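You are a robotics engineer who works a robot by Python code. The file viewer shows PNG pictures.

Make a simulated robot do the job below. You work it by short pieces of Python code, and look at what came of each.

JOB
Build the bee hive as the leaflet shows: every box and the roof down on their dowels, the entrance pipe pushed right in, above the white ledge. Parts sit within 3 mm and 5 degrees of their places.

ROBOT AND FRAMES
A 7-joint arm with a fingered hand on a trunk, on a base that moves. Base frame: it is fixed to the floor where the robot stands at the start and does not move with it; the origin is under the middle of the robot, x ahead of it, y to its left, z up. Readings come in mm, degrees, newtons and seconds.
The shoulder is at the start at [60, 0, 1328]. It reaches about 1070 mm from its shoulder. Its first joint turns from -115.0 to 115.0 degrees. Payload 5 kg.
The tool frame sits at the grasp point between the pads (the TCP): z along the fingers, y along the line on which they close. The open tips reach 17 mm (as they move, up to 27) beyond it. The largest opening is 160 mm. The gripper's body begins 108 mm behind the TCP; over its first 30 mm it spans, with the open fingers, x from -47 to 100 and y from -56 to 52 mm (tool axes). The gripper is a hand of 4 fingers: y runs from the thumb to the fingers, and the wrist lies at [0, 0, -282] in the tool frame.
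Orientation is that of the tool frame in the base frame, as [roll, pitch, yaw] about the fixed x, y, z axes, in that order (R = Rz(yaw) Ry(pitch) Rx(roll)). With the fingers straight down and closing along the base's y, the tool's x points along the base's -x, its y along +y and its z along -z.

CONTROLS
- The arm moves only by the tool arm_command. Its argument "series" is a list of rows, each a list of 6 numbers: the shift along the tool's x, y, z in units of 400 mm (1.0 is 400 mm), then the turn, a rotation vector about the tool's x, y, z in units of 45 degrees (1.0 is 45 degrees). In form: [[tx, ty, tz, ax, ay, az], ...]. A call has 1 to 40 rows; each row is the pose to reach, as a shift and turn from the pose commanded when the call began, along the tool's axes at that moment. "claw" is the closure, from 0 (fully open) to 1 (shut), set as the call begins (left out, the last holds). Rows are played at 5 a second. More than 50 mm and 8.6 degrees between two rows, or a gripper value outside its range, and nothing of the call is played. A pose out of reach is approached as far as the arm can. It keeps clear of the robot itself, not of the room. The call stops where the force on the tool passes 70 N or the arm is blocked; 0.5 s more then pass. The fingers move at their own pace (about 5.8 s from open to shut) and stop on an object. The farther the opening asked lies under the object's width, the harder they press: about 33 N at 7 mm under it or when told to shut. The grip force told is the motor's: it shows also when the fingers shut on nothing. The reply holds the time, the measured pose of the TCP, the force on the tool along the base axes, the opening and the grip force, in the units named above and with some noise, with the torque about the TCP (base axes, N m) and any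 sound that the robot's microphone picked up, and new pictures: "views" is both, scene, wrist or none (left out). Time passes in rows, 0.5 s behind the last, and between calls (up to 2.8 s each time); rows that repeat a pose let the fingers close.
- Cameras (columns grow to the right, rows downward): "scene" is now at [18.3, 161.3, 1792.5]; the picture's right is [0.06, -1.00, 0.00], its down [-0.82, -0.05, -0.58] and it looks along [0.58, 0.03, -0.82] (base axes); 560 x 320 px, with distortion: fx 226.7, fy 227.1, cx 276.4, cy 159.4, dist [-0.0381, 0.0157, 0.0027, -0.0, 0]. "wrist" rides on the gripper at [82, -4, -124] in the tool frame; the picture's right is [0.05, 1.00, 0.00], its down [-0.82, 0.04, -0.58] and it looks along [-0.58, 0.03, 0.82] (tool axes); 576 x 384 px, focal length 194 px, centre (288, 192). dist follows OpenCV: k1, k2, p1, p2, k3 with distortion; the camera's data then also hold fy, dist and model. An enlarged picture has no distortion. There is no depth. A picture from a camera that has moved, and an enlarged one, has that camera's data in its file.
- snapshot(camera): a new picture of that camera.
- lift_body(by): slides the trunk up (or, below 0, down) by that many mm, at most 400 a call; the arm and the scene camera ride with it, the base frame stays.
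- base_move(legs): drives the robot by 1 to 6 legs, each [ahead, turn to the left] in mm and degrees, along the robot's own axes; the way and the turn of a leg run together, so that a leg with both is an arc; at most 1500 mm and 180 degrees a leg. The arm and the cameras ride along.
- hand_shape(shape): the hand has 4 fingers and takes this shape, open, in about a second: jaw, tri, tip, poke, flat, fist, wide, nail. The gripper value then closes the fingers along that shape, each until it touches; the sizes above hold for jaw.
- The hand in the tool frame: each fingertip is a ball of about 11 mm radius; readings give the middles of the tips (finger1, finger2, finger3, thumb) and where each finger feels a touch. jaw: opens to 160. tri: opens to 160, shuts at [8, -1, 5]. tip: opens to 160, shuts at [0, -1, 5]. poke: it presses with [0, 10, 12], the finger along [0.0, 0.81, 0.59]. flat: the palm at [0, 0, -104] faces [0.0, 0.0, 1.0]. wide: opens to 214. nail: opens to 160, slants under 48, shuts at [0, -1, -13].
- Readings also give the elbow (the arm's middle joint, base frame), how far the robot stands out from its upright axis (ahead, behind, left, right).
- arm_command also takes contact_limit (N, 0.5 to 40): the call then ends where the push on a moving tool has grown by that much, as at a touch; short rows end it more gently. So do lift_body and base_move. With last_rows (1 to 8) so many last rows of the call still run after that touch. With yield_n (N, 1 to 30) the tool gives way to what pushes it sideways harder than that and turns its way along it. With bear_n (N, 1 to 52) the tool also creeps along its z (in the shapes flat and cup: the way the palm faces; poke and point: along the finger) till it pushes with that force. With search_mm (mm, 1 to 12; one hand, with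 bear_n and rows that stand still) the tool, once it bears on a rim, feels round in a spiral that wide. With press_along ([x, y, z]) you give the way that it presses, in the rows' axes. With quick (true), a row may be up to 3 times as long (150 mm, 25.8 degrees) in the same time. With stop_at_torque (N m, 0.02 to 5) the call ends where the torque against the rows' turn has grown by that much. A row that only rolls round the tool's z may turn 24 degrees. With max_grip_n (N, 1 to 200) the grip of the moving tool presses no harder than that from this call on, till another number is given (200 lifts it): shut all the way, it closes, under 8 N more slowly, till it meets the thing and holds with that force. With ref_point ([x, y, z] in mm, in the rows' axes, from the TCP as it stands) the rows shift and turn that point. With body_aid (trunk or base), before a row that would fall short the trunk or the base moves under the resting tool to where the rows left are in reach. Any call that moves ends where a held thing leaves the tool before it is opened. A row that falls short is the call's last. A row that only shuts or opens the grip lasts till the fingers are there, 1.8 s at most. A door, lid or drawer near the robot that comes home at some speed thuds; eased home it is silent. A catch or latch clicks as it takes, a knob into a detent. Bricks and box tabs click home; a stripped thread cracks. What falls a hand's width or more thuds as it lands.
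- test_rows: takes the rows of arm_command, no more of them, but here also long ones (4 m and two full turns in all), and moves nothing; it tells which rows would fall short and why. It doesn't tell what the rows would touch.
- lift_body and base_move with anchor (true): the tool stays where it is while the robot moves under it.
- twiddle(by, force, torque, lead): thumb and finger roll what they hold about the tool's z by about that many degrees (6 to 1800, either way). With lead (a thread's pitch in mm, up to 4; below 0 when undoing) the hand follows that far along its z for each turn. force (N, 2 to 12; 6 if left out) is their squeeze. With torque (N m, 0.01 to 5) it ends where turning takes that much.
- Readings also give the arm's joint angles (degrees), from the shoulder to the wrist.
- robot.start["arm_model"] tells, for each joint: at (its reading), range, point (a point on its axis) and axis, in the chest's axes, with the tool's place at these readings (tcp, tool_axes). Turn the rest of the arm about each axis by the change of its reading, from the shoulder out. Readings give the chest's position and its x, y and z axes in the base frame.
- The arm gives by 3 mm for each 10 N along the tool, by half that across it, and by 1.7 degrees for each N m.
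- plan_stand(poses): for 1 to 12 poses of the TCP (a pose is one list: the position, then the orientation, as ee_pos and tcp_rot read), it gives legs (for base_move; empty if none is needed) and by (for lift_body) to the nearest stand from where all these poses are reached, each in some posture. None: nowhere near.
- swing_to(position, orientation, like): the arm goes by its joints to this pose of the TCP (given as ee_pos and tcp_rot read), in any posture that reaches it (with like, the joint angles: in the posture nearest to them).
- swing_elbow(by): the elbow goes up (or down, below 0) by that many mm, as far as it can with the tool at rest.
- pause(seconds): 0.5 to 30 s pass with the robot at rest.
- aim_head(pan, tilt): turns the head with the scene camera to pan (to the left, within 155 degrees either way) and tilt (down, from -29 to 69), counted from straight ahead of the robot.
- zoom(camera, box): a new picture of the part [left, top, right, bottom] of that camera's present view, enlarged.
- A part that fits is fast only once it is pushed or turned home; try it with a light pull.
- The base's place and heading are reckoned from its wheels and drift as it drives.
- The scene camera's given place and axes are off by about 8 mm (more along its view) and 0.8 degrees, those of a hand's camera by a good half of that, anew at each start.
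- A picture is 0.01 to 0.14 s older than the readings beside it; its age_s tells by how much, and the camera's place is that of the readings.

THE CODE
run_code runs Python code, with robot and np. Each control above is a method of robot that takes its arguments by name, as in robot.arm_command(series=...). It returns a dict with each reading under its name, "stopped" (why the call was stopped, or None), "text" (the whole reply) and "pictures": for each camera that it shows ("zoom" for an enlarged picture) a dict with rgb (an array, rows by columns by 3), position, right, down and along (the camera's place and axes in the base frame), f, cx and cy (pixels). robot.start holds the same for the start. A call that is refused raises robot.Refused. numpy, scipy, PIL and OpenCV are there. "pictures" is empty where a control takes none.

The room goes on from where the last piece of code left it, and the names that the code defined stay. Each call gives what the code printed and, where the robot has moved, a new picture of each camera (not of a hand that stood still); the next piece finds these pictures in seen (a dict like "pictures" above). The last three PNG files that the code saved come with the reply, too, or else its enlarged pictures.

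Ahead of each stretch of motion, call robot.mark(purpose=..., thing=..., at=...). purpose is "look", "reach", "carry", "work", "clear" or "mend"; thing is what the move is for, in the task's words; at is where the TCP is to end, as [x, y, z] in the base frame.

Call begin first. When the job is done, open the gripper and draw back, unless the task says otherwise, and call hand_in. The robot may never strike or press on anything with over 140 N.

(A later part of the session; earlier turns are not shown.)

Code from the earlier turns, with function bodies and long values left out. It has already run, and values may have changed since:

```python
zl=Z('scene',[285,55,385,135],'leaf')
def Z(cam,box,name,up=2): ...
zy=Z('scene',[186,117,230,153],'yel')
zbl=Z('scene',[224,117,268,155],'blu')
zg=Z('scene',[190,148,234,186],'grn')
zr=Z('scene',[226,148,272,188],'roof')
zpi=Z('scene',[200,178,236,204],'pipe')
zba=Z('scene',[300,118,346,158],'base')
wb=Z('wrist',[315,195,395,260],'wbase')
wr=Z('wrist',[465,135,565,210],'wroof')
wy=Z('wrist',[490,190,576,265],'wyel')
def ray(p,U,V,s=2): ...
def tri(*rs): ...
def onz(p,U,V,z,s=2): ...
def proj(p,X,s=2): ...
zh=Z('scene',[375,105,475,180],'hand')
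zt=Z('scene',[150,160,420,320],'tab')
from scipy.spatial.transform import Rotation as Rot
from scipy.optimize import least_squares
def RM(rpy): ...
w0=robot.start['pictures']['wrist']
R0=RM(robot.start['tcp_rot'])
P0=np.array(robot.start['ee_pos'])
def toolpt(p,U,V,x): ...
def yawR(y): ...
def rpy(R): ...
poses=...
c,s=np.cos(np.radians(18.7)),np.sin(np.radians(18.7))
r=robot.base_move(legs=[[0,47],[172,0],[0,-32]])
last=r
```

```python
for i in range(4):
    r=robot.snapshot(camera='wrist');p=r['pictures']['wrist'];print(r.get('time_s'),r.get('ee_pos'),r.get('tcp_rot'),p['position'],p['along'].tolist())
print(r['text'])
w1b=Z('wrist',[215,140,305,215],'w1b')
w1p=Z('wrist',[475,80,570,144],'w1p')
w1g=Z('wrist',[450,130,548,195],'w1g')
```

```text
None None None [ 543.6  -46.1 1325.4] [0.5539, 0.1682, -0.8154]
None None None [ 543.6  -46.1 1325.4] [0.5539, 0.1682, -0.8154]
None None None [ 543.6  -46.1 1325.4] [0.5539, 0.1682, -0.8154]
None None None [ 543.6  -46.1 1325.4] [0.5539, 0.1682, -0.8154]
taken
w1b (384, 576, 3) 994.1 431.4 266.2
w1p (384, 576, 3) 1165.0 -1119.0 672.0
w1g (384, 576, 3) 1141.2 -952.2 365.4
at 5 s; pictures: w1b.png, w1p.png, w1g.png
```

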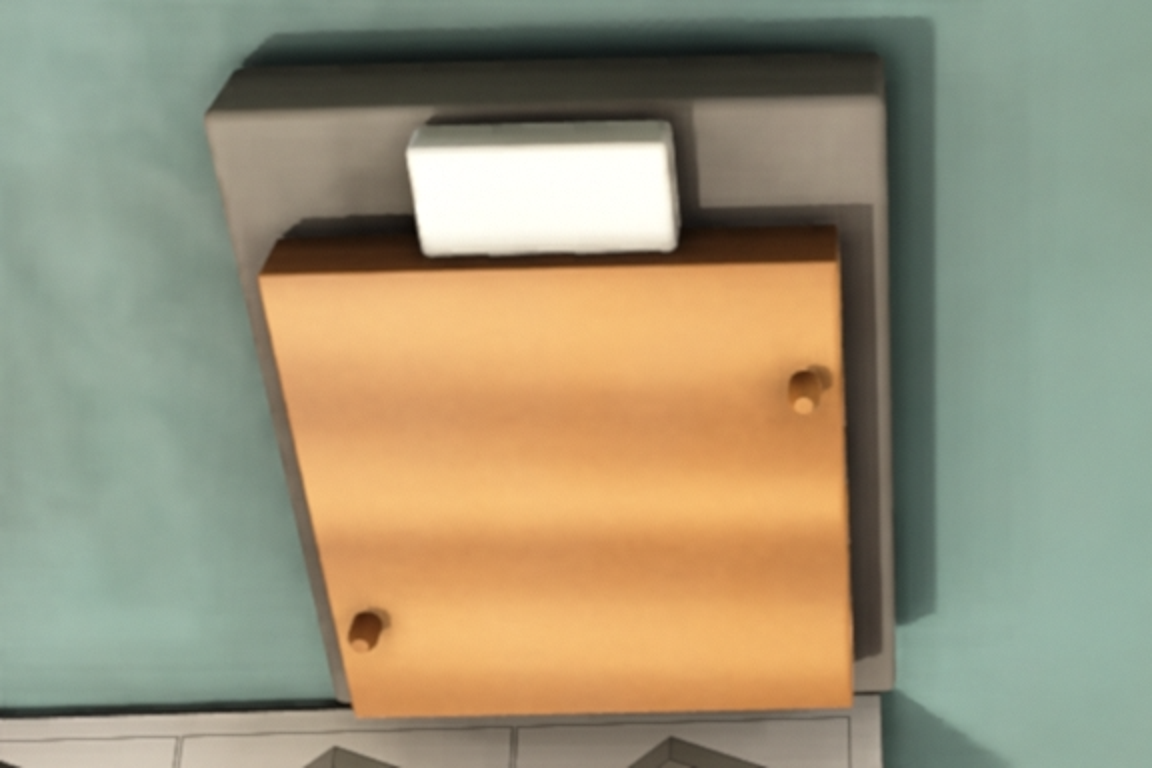

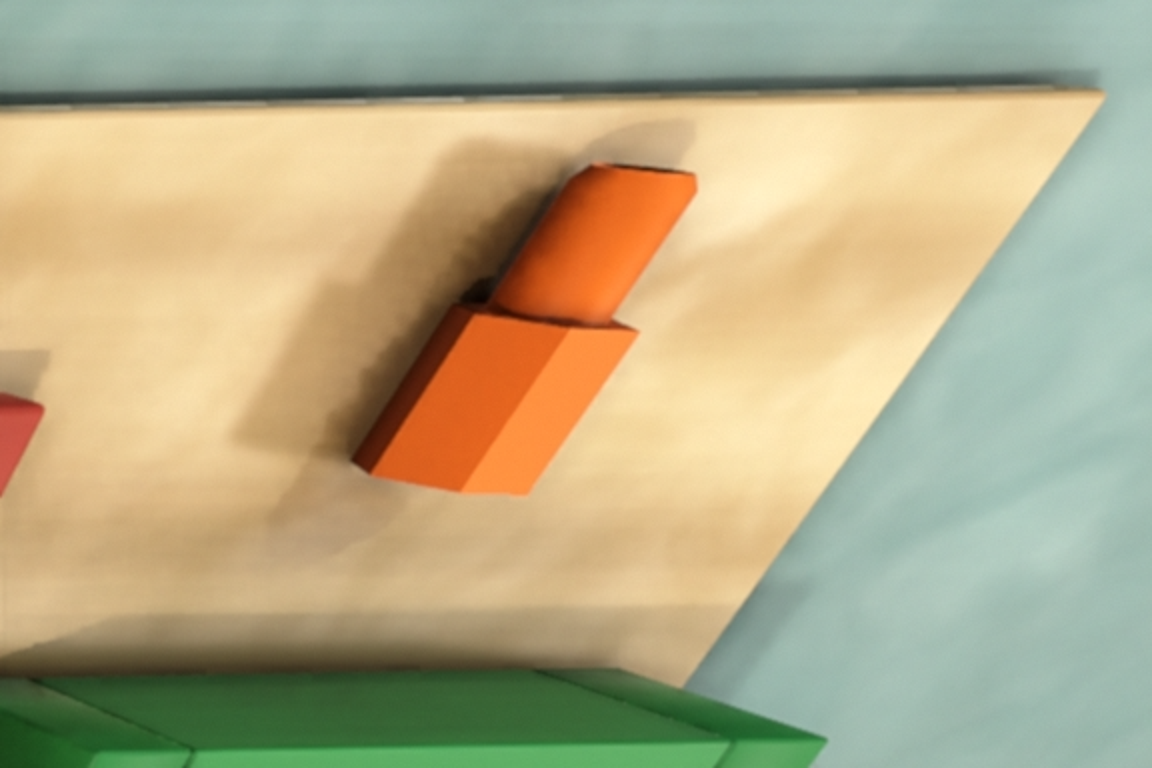

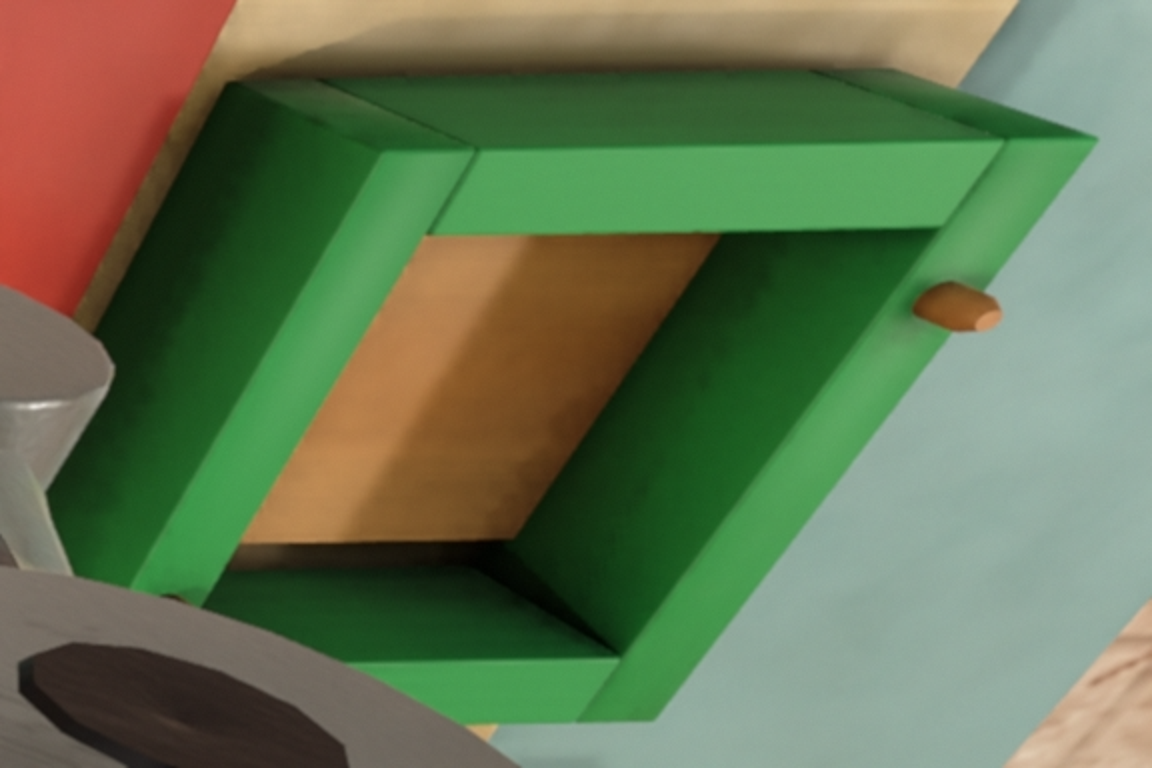

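```python
w1r=Z('wrist',[385,100,485,180],'w1r')
s1r=Z('scene',[278,166,326,206],'s1r')
s1p=Z('scene',[246,186,286,216],'s1p')
```

```text
w1r (384, 576, 3) 932.0 -417.6 441.6
s1r (318, 560, 3) 1801.7 76.0 -52.1
s1p (318, 560, 3) 2403.9 390.2 -281.4
at 5 s; pictures: w1r.png, s1r.png, s1p.png
```

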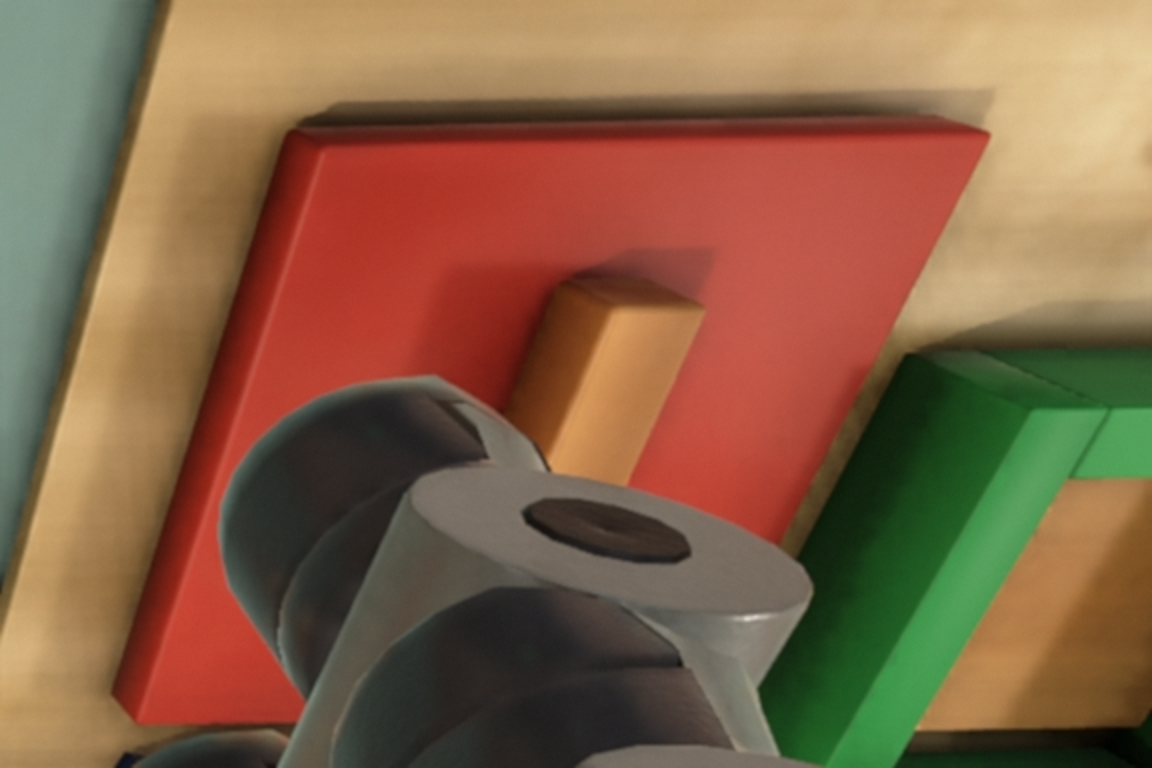

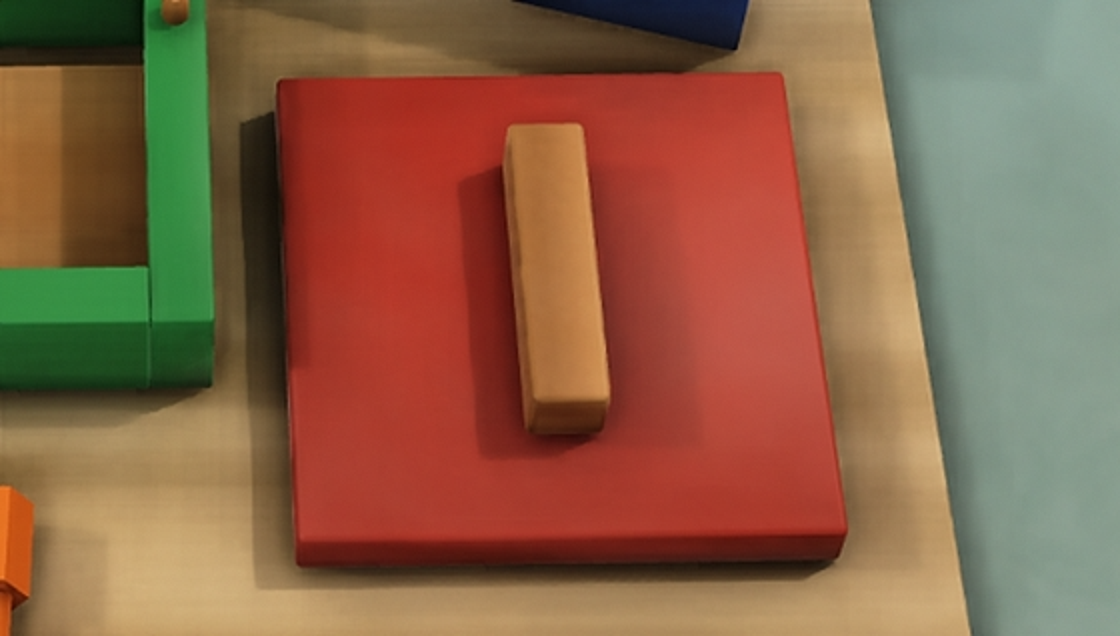

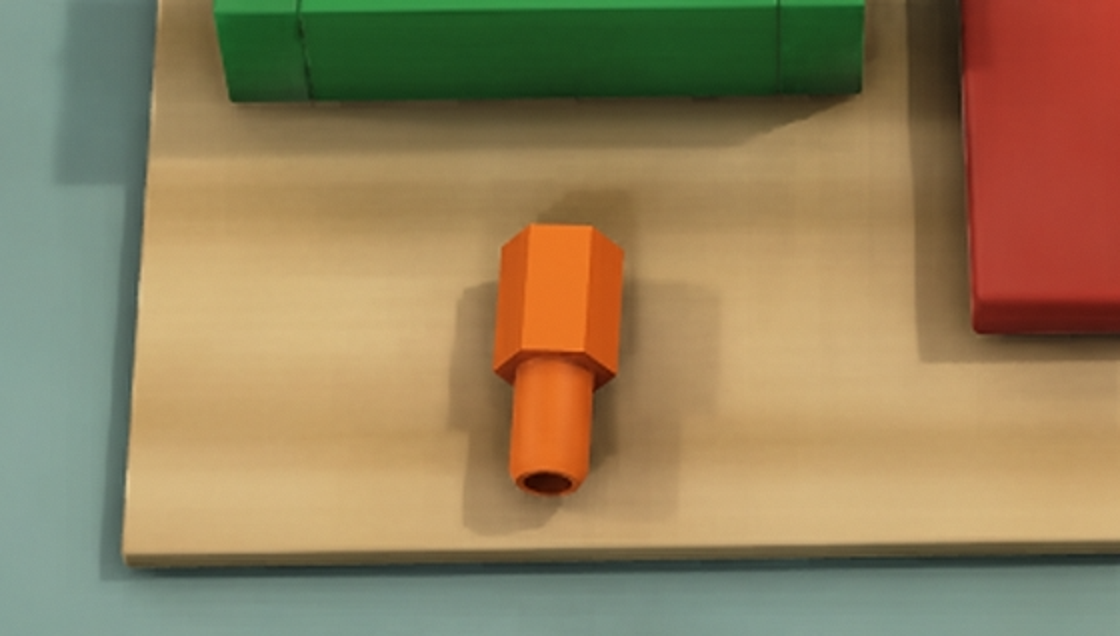

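```python
s1y=Z('scene',[243,123,287,161],'s1y')
s1bl=Z('scene',[281,132,325,172],'s1bl')
s1g=Z('scene',[243,157,287,195],'s1g')
```

```text
s1y (318, 560, 3) 1895.9 375.6 304.9
s1bl (318, 560, 3) 1801.7 68.1 217.9
s1g (318, 560, 3) 1900.0 375.4 20.0
at 5 s; pictures: s1y.png, s1bl.png, s1g.png
```

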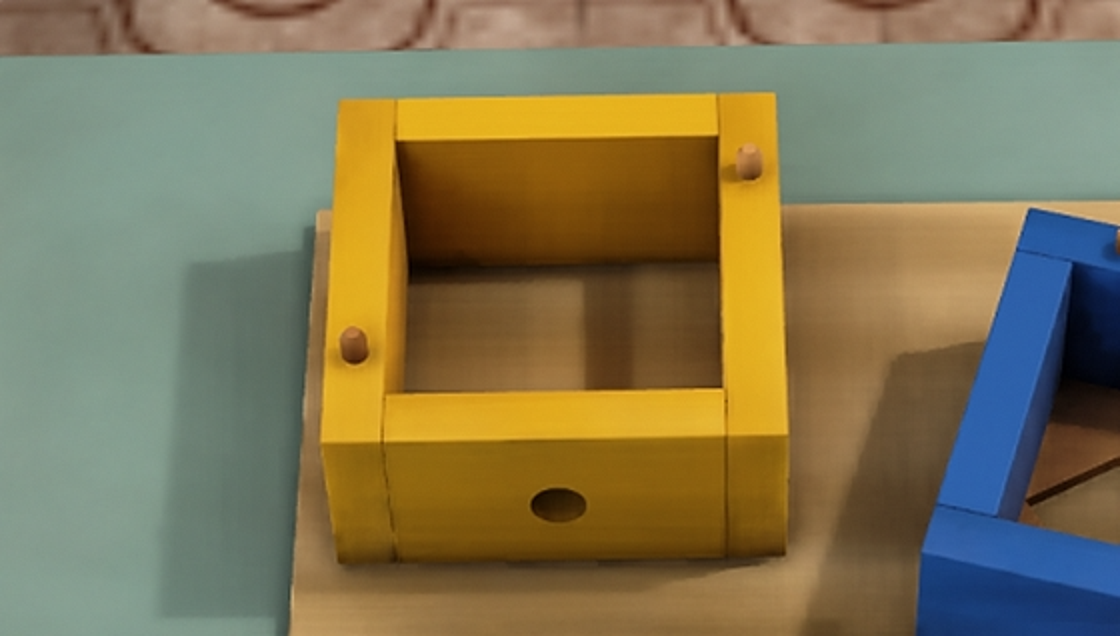

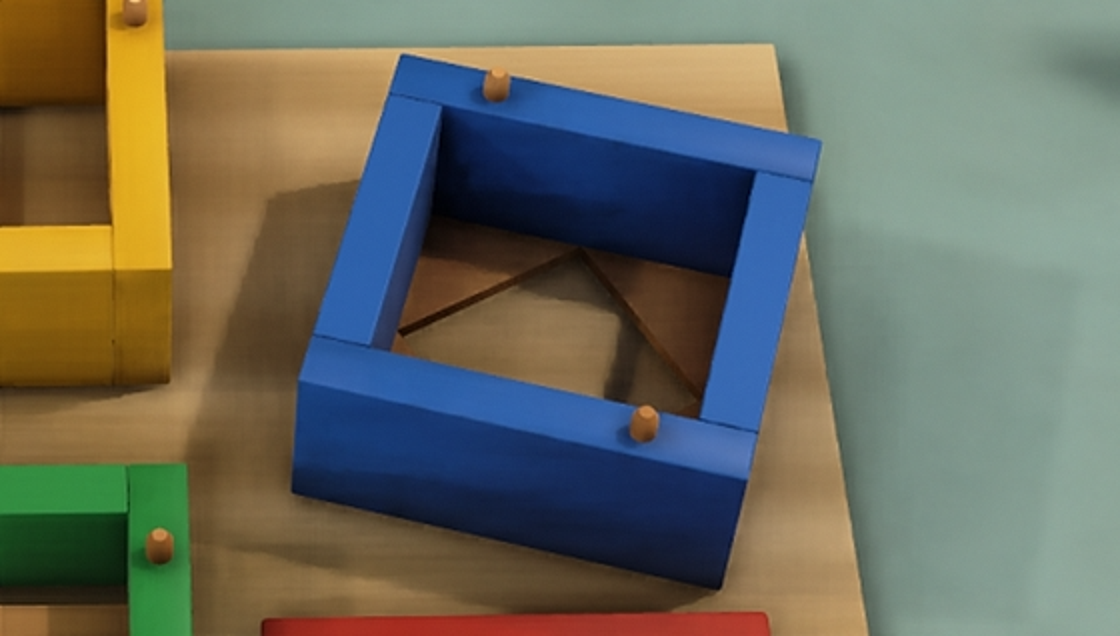

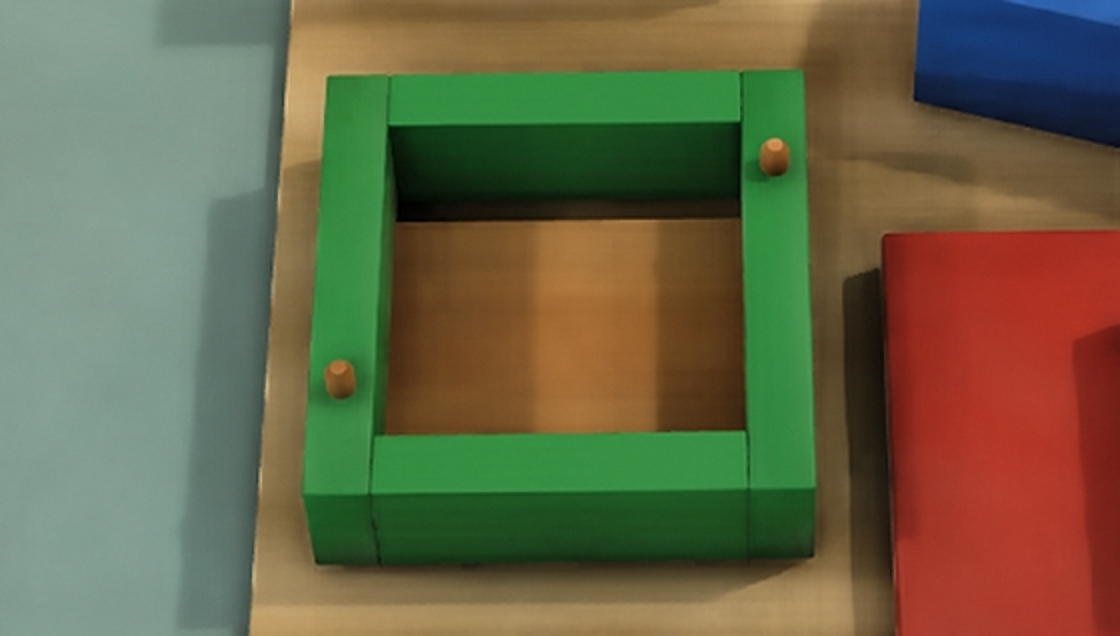

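```python
PAR=dict( # name:(value,sigma)
 **{f's{i}':(0,[4,4,7,.5,.5,.5][i]) for i in range(6)}, **{f'w{i}':(0,[2.5,2.5,4,.3,.3,.3][i]) for i in range(6)},
 sf=(0,.5),wf=(0,.5),ox=(0,6),oy=(0,6),oa=(0,1.),
 W=(135,10),T=(18,3),zb=(868,30),zh=(916,30),Hy=(58,10),Hb=(58,10),Hg=(38,10),Hr=(16,5),Hh=(17,5),Wr=(150,10),Wh=(135,10),
 yx=(781,50),yy=(567,50),ya=(18.7,10),bx=(780,50),by=(367,50),ba=(2,10),gx=(600,50),gy=(502,50),ga=(18.7,10),rx=(606,50),ry=(330,50),ra=(18.7,10),hx=(821,50),hy=(-29,50),ha=(18.7,10),
 px=(470,50),py=(456,50),pa=(15,20),Rp=(12.7,3),Lp=(28,5))
names=list(PAR);x0=np.array([PAR[n][0] for n in names],float);sg=np.array([PAR[n][1] for n in names],float)
def Rz(a): a=np.radians(a);return np.array([[np.cos(a),-np.sin(a),0],[np.sin(a),np.cos(a),0],[0,0,1]])
CS={'FL':(-1,1),'FR':(-1,-1),'BR':(1,-1),'BL':(1,1)}
def mpt(q,o,c,l):
    if o=='p': # c: hex vertex angle (deg from left, via top), l: 0 shoulder /1 far end
        loc=np.array([l*q['Lp'],q['Rp']*np.cos(np.radians(c)),q['zb']+q['Rp']*(0.866+np.sin(np.radians(c)))])
    else:
        w={'r':q['Wr'],'h':q['Wh']}.get(o,q['W'])/2
        if l=='i': w-=q['T']
        z0=q['zb'] if o!='h' else q['zh']-q['Hh']
        loc=np.array([CS[c][0]*w,CS[c][1]*w,z0+(0 if l=='b' else q['H'+o])])
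    return Rz(q[o+'a'])@loc+np.array([q[o+'x'],q[o+'y'],0])
def camR(p):
    M=np.stack([p['right'],p['down'],p['along']],1);u,_,vt=np.linalg.svd(M);return u@vt
def corr(p,q,stand=1):
    k='w' if p['rgb'].shape[1]==576 else 's'
    R=camR(p);pos=p['position']+R@np.array([q[k+'0'],q[k+'1'],q[k+'2']])
    R=R@Rot.from_rotvec(np.radians([q[k+'3'],q[k+'4'],q[k+'5']])).as_matrix()
    if stand==0: M=Rz(q['oa']);pos=M@pos+np.array([q['ox'],q['oy'],0]);R=M@R
    return dict(rgb=p['rgb'],position=pos,right=R[:,0],down=R[:,1],along=R[:,2],f=p['f']*(1+q[k+'f']/100),cx=p['cx'],cy=p['cy'])
OBS=[
(zy,0,[('y','FL','t',315,491),('y','FR','t',799,395),('y','BR','t',739,69),('y','BL','t',286,156),('y','FL','b',375,617),('y','FR','b',835,521),('y','FL','i',376,431),('y','FR','i',727,362),('y','BL','i',352,184),('y','BR','i',688,121)]),
(zbl,0,[('b','FL','t',293,452),('b','FR','t',751,462),('b','BR','t',781,130),('b','BL','t',353,122),('b','FL','b',324,574),('b','FR','b',761,582)]),
(zg,0,[('g','FL','t',333,524),('g','FR','t',834,417),('g','BR','t',769,43),('g','BL','t',302,138),('g','FL','b',371,596),('g','FR','b',855,488)]),
(zr,0,[('r','FL','t',346,578),('r','FR','t',857,461),('r','BR','t',744,69),('r','BL','t',268,169),('r','FL','b',355,606)]),
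(zba,0,[('h','FL','t',427,435),('h','FR','t',819,350),('h','BR','t',656,60),('h','BL','t',285,137),('h','FR','b',808,388),('h','FL','b',420,472)]),
(zpi,0,[('p',60,1,483,187),('p',120,1,553,174),('p',120,0,562,306),('p',60,0,491,319),('p',180,0,610,328),('p',0,0,472,355)]),
(wb,0,[('h','FR','t',297,397),('h','BR','t',365,717),('h','FR','b',286,346)]),
(wr,0,[('r','FR','t',266,283),('r','FL','t',980,129),('g','FR','t',1076,357),('g','FR','b',902,286),('g','BR','b',682,685)]),
(wy,0,[('g','BR','t',775,209),('y','FR','t',764,404),('y','BR','t',582,690),('y','BL','t',1078,616),('b','FL','t',680,325),('b','BL','t',364,637),('b','FL','b',480,188),('y','FL','b',1080,175)]),
(w1b,1,[('h','FR','t',260,275),('h','FL','t',839,261),('h','BL','t',853,708),('h','BR','t',356,718),('h','FL','b',835,226),('h','FR','b',279,239)]),
(w1g,1,[('g','FR','t',381,152),('g','FL','t',1098,138),('g','BL','t',655,720),('g','FR','b',228,83),('g','FL','b',893,70),('g','FR','i',427,236),('g','FL','i',939,227),('g','BL','i',621,657)]),
(w1r,1,[('r','FR','t',323,143),('r','FL','t',992,132),('r','BR','t',136,725)]),
(w1p,1,[('p',60,1,528,494),('p',120,1,461,492),('p',120,0,571,327),('p',60,0,639,331),('p',180,0,476,312),('p',180,1,370,474)]),
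(s1y,1,[('y','FL','t',321,443),('y','FR','t',789,435),('y','BR','t',775,92),('y','BL','t',339,100),('y','FL','b',338,563),('y','FR','b',786,555),('y','FL','i',385,394),('y','FR','i',724,388),('y','BL','i',396,141),('y','BR','i',719,136)]),
(s1bl,1,[('b','FL','t',299,379),('b','FR','t',748,480),('b','BR','t',822,140),('b','BL','t',401,54),('b','FL','b',292,491),('b','FR','b',721,589)]),
(s1g,1,[('g','FL','t',303,494),('g','FR','t',816,487),('g','BR','t',803,70),('g','BL','t',327,76),('g','FL','b',315,564),('g','FR','b',813,556)]),
(s1r,1,[('r','FL','t',295,540),('r','FR','t',848,531),('r','BR','t',782,72),('r','BL','t',277,79)]),
(s1p,1,[('p',60,1,531,224),('p',120,1,592,226),('p',120,0,585,352),('p',60,0,522,350),('p',180,0,617,374),('p',0,0,493,370)]),
]
EXTRA=[]
def res(x):
    q=dict(zip(names,x));out=[(x-x0)/sg]
    for p,st,ob in OBS:
        c=corr(p,q,st)
        out.append(((proj(c,[mpt(q,*o[:3]) for o in ob])-np.array([o[3:] for o in ob])-0.5)/1.5).ravel())
    for f in EXTRA: out.append(f(q))
    return np.concatenate(out)
def solve():
    global Q,sol
    sol=least_squares(res,x0,x_scale=sg,loss='soft_l1',f_scale=2);Q=dict(zip(names,sol.x))
    sd=np.sqrt(np.diag(np.linalg.inv(sol.jac.T@sol.jac)))
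    print(' '.join(f'{n}={v:.2f}±{s:.2f}' for n,v,s in zip(names,sol.x,sd)))
    for p,st,ob in OBS:
        e=proj(corr(p,Q,st),[mpt(Q,*o[:3]) for o in ob])-np.array([o[3:] for o in ob])-.5;print(round(np.abs(e).max(),1),end=' ')
solve()
```

```text
s0=-3.96±3.78 s1=-0.79±2.54 s2=5.79±5.75 s3=0.33±0.08 s4=0.17±0.15 s5=0.03±0.20 w0=-1.11±2.46 w1=-0.43±2.19 w2=-2.43±3.88 w3=0.19±0.07 w4=0.32±0.14 w5=-0.04±0.20 sf=0.24±0.35 wf=0.49±0.29 ox=6.48±1.57 oy=0.58±2.05 oa=-0.27±0.03 W=133.17±1.16 T=17.51±0.18 zb=875.16±5.73 zh=915.14±5.48 Hy=57.63±0.56 Hb=57.67±0.57 Hg=38.27±0.37 Hr=16.42±0.30 Hh=18.29±0.43 Wr=148.64±1.30 Wh=133.36±1.18 yx=790.26±4.58 yy=559.53±5.47 ya=18.64±0.25 bx=788.37±4.29 by=362.28±4.07 ba=1.72±0.26 gx=610.21±3.69 gy=496.49±4.74 ga=18.12±0.25 rx=615.16±3.42 ry=326.51±3.57 ra=18.16±0.25 hx=832.68±4.49 hy=-30.64±2.92 ha=18.34±0.26 px=482.88±3.38 py=451.21±4.30 pa=15.38±0.35 Rp=12.44±0.14 Lp=27.64±0.28
1.9 1.3 2.9 2.5 2.1 1.8 2.3 2.1 2.4 3.1 2.8 4.1 1.8 1.4 1.2 1.4 3.6 1.4
at 5 s; pictures: none, as the robot has not moved
```

```python
from scipy.spatial.transform import Slerp
from scipy.interpolate import splprep,splev
LOG=[]
def note(r,p=None):
    if p is None: p=robot.snapshot(camera='wrist')['pictures']['wrist']
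    LOG.append((np.array(r['ee_pos']),RM(r['tcp_rot']),p['position'].copy(),camR(p),r));return r
note(robot.start,w0);note(last)
def mount():
    Rm=Rot.from_matrix([l[1].T@l[3] for l in LOG]).mean().as_matrix()
    t=np.mean([(l[3]@Rm.T).T@(l[2]-l[0]) for l in LOG],0)
    return np.clip(t,[81.5,-4.5,-124.5],[82.5,-3.5,-123.5]),Rm
TM,RMNT=mount();print(TM,np.round(RMNT,4).tolist())
for l in LOG: print(l[1].T@(l[2]-l[0]),np.round(l[1].T@l[3],4).tolist())
def tool_of(p):
    R=camR(p)@RMNT.T;return p['position']-R@TM,R
def cur(): return tool_of(robot.snapshot(camera='wrist')['pictures']['wrist'])
def yaw_of(R): return float(np.degrees(np.arctan2(-R[1,0],-R[0,0])))
def tilt_of(R): return np.round(np.degrees(R[:2,2]),2).tolist()
def rows_of(ps,ref):
    P,R=ref
    return [[float(a) for a in np.r_[R.T@(p-P)/400,np.degrees(Rot.from_matrix(R.T@r).as_rotvec())/45]] for p,r in ps]
def bez(pts,t):
    pts=[np.array(p,float) for p in pts]
    while len(pts)>1: pts=[(1-t)*a+t*b for a,b in zip(pts[:-1],pts[1:])]
    return pts[0]
def path(ref,pts,Rend,step=42,dang=7.8,dyaw=None,rw=(0,1),nmin=2):
    # Bezier from ref through control points, eased; turn spread over the part rw of the way
    P,R=ref;T=np.linspace(0,1,400);C=np.array([bez([P]+list(pts),t) for t in T])
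    L=np.r_[0,np.cumsum(np.linalg.norm(np.diff(C,axis=0),axis=1))];s=L/L[-1] if L[-1]>1e-6 else T
    w=np.clip((s-rw[0])/(rw[1]-rw[0]),0,1)
    dy=0 if dyaw is None else dyaw
    rv=Rot.from_matrix((Rz(dy)@R).T@Rend).as_rotvec();ang=abs(dy)+np.degrees(np.linalg.norm(rv))
    cost=np.r_[0,np.cumsum(np.maximum(np.diff(L)/step,np.diff(w)*ang/dang)+1e-9)]
    tot=cost[-1];ramp=[.3,.6,.85] if tot>4 else ([.5] if tot>1 else [])
    v=np.array(ramp+[1]*max(int(np.ceil(tot-2*sum(ramp))),nmin-2*len(ramp),1)+ramp[::-1],float);cs=np.cumsum(v)/v.sum()*tot
    out=[]
    for c in cs:
        t=np.interp(c,cost,T);ww=np.interp(c,cost,w)
        out.append((bez([P]+list(pts),t),Rz(dy*ww)@R@Rot.from_rotvec(rv*ww).as_matrix()))
    return out
def show(r):
    P,R=cur()
    print('stopped:',r['stopped']);print('\n'.join(l for l in r['text'].split('\n') if not l.startswith(('stands','chest axes','head','shape'))))
    print('camTCP',P,'yaw',round(yaw_of(R),2),'tilt',tilt_of(R),'| cmd',CMD[0],round(yaw_of(CMD[1]),2),tilt_of(CMD[1]))
def play(ps,quiet=False,**kw):
    global CMD,last
    r=robot.arm_command(series=rows_of(ps,CMD),**kw);note(r);last=r
    CMD=(ps[-1][0].copy(),ps[-1][1].copy())
    if r['stopped'] or 'bear_n' in kw or 'yield_n' in kw: CMD=cur()
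    if not quiet: show(r)
    return r
CMD=cur();print(CMD[0],yaw_of(CMD[1]),tilt_of(CMD[1]))
ps=path(CMD,[[760,500,1170],[790,560,1000]],yawR(18.6));print(len(ps))
print(robot.test_rows(series=rows_of(ps+[(np.array([790,560,925.]),yawR(18.6))],CMD))['text'])
```

```text
[  81.5   -3.5 -123.9] [[0.0521, -0.8144, -0.578], [0.9986, 0.0423, 0.0305], [-0.0004, -0.5788, 0.8155]]
[  80.3   -3.2 -124.6] [[0.0523, -0.8145, -0.5778], [0.9986, 0.0423, 0.0307], [-0.0005, -0.5787, 0.8156]]
[  81.1   -2.1 -123.3] [[0.052, -0.8143, -0.5781], [0.9986, 0.0423, 0.0302], [-0.0002, -0.5789, 0.8154]]
[ 621.9  -23.2 1201.5] 13.892225899396836 [0.01, -0.01]
19
every row is in reach
fingertips at the last pose, as now bent (base frame): [[732.0, 635.0, 920.0], [761.0, 645.0, 920.0], [789.0, 655.0, 920.0], [819.0, 473.0, 922.0]]
at 5 s; pictures: scene, wrist
```

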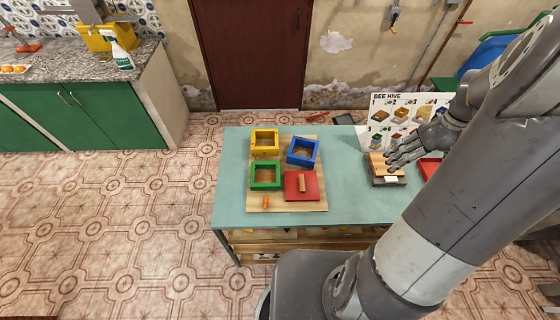

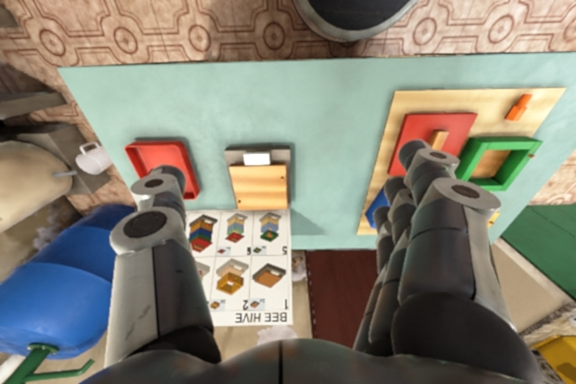

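```python
robot.mark(purpose='reach',thing='yellow box',at=[790,560,925])
ps=path(CMD,[[770,530,1150],[790,560,995]],yawR(18.6))
r=play(ps)
```

```text
stopped: None
time_s: 9.6
ee_pos: [789.6, 560.5, 996.0]
tcp_rot: [-179.9, 0.1, -161.5]
contact_force: [-0.3, -0.5, 0.1]
moment: [-0.01, 0.01, 0.01]
finger_gap: 160.1
gripper_force: 0.0
fingertips: [[30.3, 90.6, 6.2], [-0.2, 90.2, 7.1], [-29.6, 90.1, 5.8], [-0.3, -91.8, 3.2]]
joint angles: [-20.1, 69.8, 1.8, 47.8, -22.4, 73.4, -93.4]
elbow: [488.8, 347.9, 1425.1]
joints allow a turn about the tool's z of: [290.0, -90.0]
trunk travel left (down, up): [-937.0, 53.0]
robot x, y, heading: [117.0, 117.5, 14.0]
chest position: [119.8, 121.1, 1328.4]
camTCP [789.  559.  995.4] yaw 18.59 tilt [0.02, -0.03] | cmd [790. 560. 995.] 18.6 [0.0, -0.0]
at 10 s; pictures: scene, wrist
```

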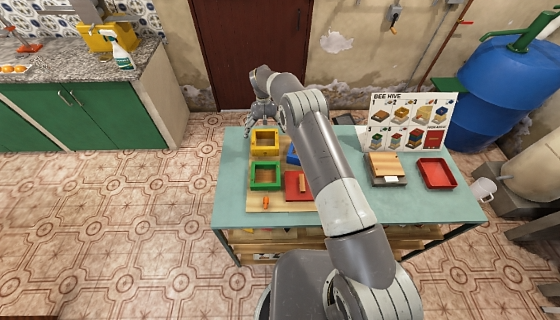

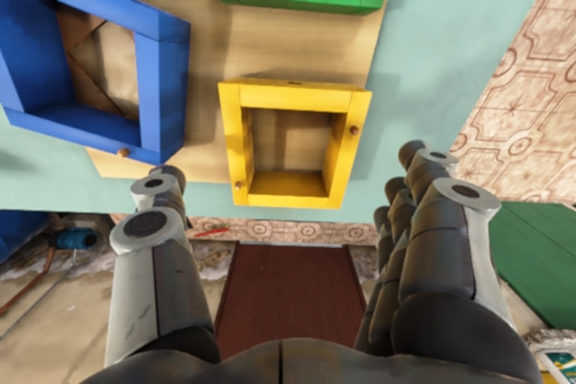

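```python
w2y=Z('wrist',[190,70,400,215],'w2y')
w2b=Z('wrist',[0,0,260,175],'w2b')
s2h=Z('scene',[360,147,412,192],'s2h')
```

```text
w2y (384, 576, 3) 514.2 269.5 323.1
w2b (384, 576, 3) 426.0 632.0 421.3
s2h (318, 560, 3) 1588.0 -495.0 89.3
at 10 s; pictures: w2y.png, w2b.png, s2h.png
```

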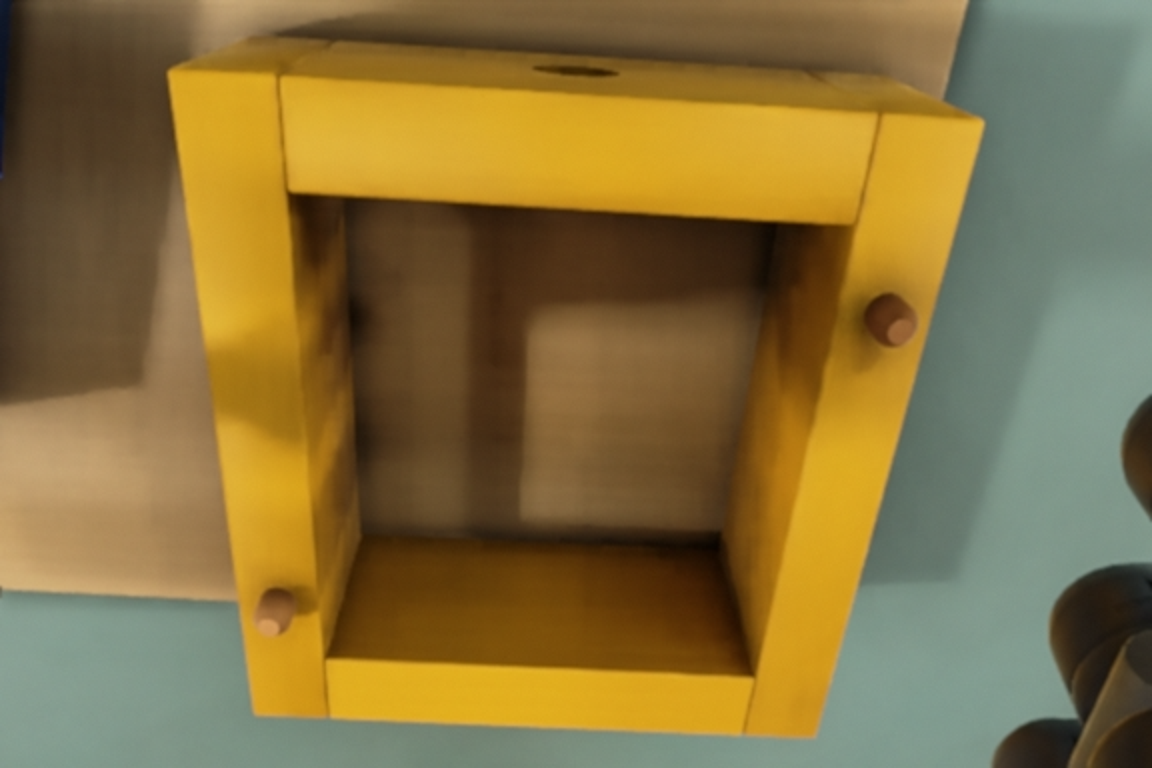

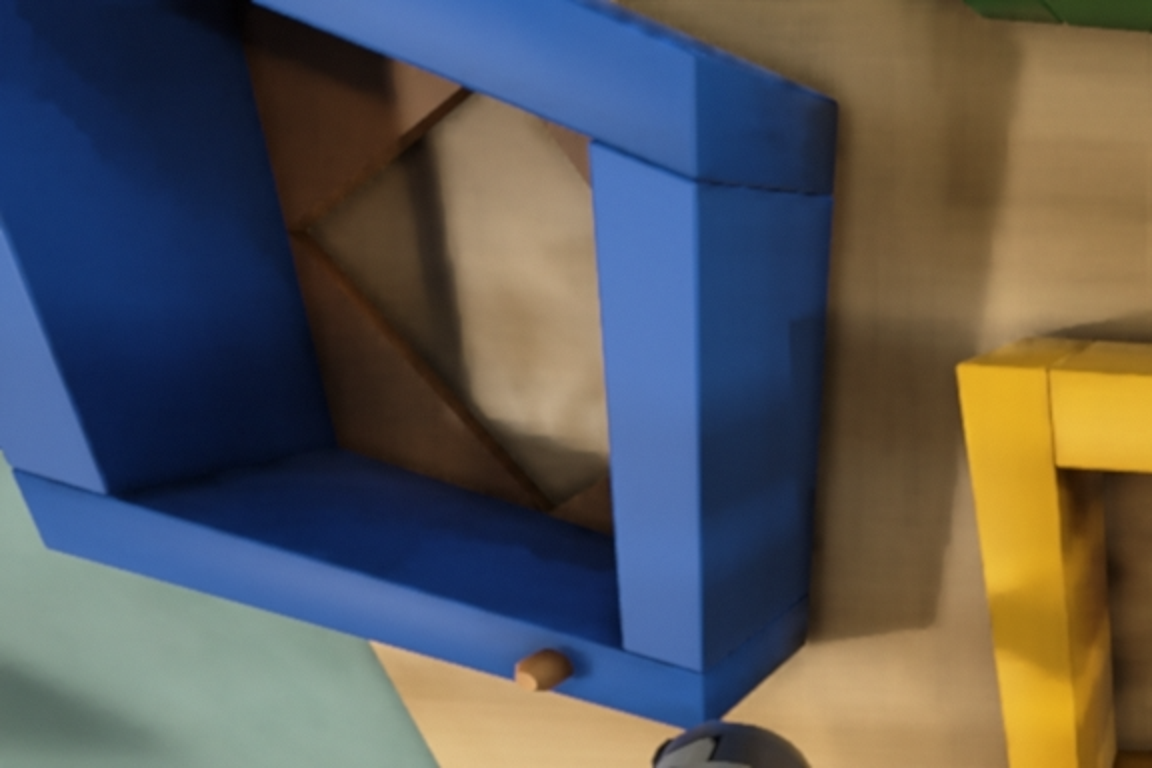

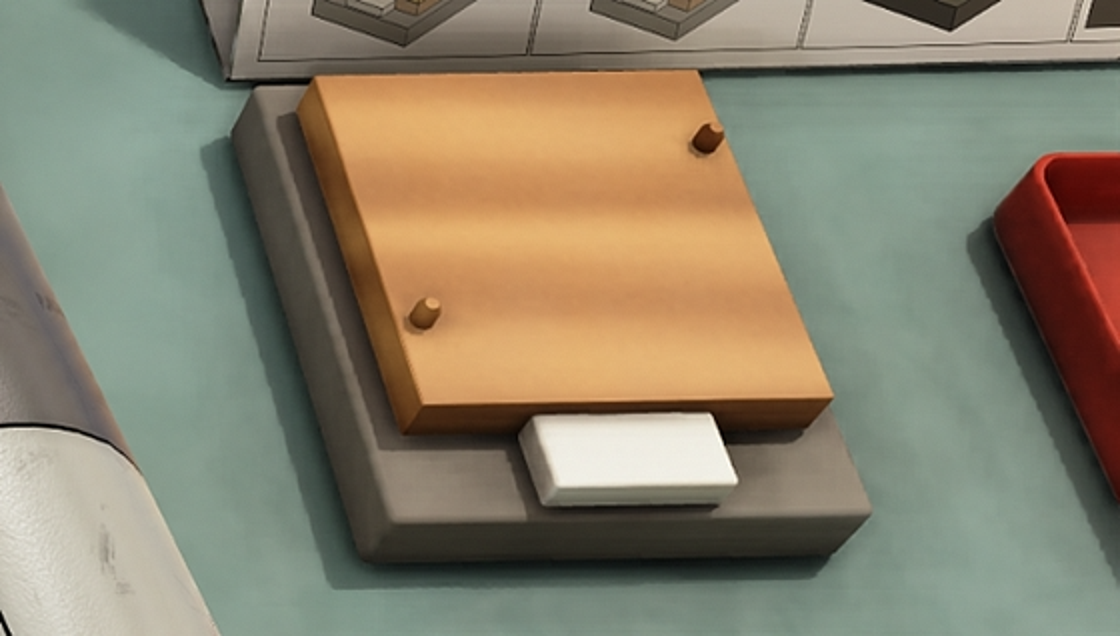

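```python
OBS+=[(w2y,1,[('y','FR','t',168,70),('y','FL','t',985,119),('y','BL','t',818,738),('y','BR','t',254,715),('y','FR','i',288,192),('y','FL','i',857,225),('y','BL','i',755,677),('y','BR','i',326,657),('y','FR','b',253,37),('y','FL','b',882,75)]),
(w2b,1,[('b','FL','t',695,55),('b','BL','t',704,731),('b','BR','t',47,546),('b','FL','b',837,101),('b','BL','b',805,642),('b','FL','i',591,139),('b','BL','i',622,648),('b','BR','i',108,494)]),
(s2h,1,[('h','FL','t',422,405),('h','FR','t',833,398),('h','BR','t',697,70),('h','BL','t',316,76),('h','FR','b',804,428),('h','FL','b',403,435)])]
solve()
def loc(o,X): return Rz(-Q[o+'a'])@(X-np.array([Q[o+'x'],Q[o+'y'],0]))
print()
for o,a,b in [('y',(w2y,900,332),(s1y,353,333)),('y',(w2y,269,627),(s1y,750,148)),('h',(w1b,804,405),(s2h,432,302)),('h',(w1b,361,643),(s2h,716,127))]:
    x,e=tri(ray(corr(a[0],Q),*a[1:]),ray(corr(b[0],Q),*b[1:]));print(o,loc(o,x),e)
for o,p,qs,z in [('b',s1bl,[(498,73),(646,412)],Q['zb']+Q['Hb']+10),('g',s1g,[(338,367),(776,144)],Q['zb']+Q['Hg']+10)]:
    print(o,[loc(o,onz(corr(p,Q),*q,z)) for q in qs])
x,e=tri(ray(corr(s1y,Q),558,505),ray(corr(wy,Q,0),920,281),ray(corr(w2y,Q),576,70));print('hole',loc('y',x),e)
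```

```text
s0=-9.24±2.60 s1=-1.72±2.37 s2=1.22±4.26 s3=0.32±0.07 s4=0.25±0.06 s5=0.20±0.05 w0=-1.81±2.56 w1=-1.07±2.20 w2=-1.87±3.64 w3=0.20±0.06 w4=0.25±0.04 w5=0.13±0.04 sf=0.10±0.31 wf=0.40±0.20 ox=3.85±0.60 oy=-1.56±0.68 oa=-0.28±0.03 W=134.72±0.12 T=17.65±0.08 zb=869.81±3.29 zh=910.06±3.35 Hy=58.67±0.23 Hb=58.38±0.24 Hg=38.68±0.16 Hr=16.56±0.26 Hh=18.69±0.36 Wr=150.38±0.20 Wh=134.70±0.21 yx=794.72±2.76 yy=565.17±2.64 ya=18.47±0.07 bx=791.96±2.79 by=365.63±2.66 ba=1.48±0.07 gx=612.43±2.71 gy=502.07±2.57 ga=17.93±0.08 rx=616.85±2.74 ry=330.03±2.59 ra=17.97±0.09 hx=835.60±2.90 hy=-32.02±2.75 ha=18.18±0.09 px=483.49±2.67 py=456.64±2.53 pa=15.20±0.27 Rp=12.57±0.08 Lp=27.96±0.14
2.4 1.7 3.0 2.5 1.4 1.9 2.1 2.2 2.7 2.3 2.8 3.9 1.9 1.7 1.5 1.5 3.6 1.4 4.0 4.1 2.8 
y [-34.1  58.9 937.6] [0.030643375976540897, 0.03064337597681112]
y [ 34.2 -58.8 939.5] [0.09747984723164635, 0.09747984723162784]
h [-34.3  58.5 919.8] [0.43776881024437647, 0.43776881024440883]
h [ 36.4 -59.7 918. ] [0.5182934899277843, 0.5182934899276723]
b [array([ 58.7,  35.2, 938.2]), array([-58.2, -34.4, 938.2])]
g [array([-34.6,  58.9, 918.5]), array([ 35.3, -59. , 918.5])]
hole [-67.7   0.2 896.8] [0.35225063284649316, 0.029338687200129703, 0.34186185708716377]
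at 10 s; pictures: none, as the robot has not moved
```

```python
robot.mark(purpose='reach',thing='yellow box',at=[794.5,565.8,920])
G=np.array([794.5,565.8,920.])
r=play(path(CMD,[G+[0,0,40],G],yawR(18.47),step=22),quiet=True);print(r['stopped'],r['contact_force'],r['ee_pos'])
if not r['stopped'] and np.linalg.norm(r['contact_force'])<4:
    w3y=Z('wrist',[130,55,450,268],'w3y')
    r=play([CMD],claw=0.25)
    w4y=Z('wrist',[130,55,450,268],'w4y')
    s4=Z('scene',[230,100,300,160],'s4')
```

```text
None [0.6, 0.6, 0.4] [794.3, 564.7, 921.4]
w3y (384, 576, 3) 349.5 284.4 246.9
stopped: None
time_s: 12.9
ee_pos: [794.7, 563.8, 920.3]
tcp_rot: [-179.7, 0.1, -161.4]
contact_force: [-0.8, 0.6, 0.3]
mean force: [-0.24, -0.03, 0.04]
moment: [-0.22, -0.05, -0.01]
finger_gap: 131.7
gripper_force: 33.3
fingertips: [[30.5, 74.6, 6.8], [0.0, 74.5, 6.7], [-30.0, 75.3, 7.3], [-0.1, -77.4, 4.8]]
touch: [[30.0, 67.3, 7.2], [-0.6, 67.5, 6.9], [-29.7, 67.2, 7.0], [0.3, -68.8, -1.2]]
joint angles: [-20.3, 79.7, 1.9, 39.4, -22.4, 71.7, -92.6]
elbow: [499.9, 352.1, 1356.8]
joints allow a turn about the tool's z of: [290.0, -80.0]
trunk travel left (down, up): [-937.0, 53.0]
robot x, y, heading: [117.0, 117.5, 14.0]
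chest position: [120.0, 121.2, 1328.4]
camTCP [794.5 565.7 921.9] yaw 18.51 tilt [0.12, -0.22] | cmd [794.5 565.8 920. ] 18.47 [0.0, -0.0]
w4y (384, 576, 3) 349.5 284.4 246.9
s4 (318, 560, 3) 1197.0 340.5 315.0
at 13 s; pictures: scene, wrist, w3y.png, w4y.png, s4.png
```

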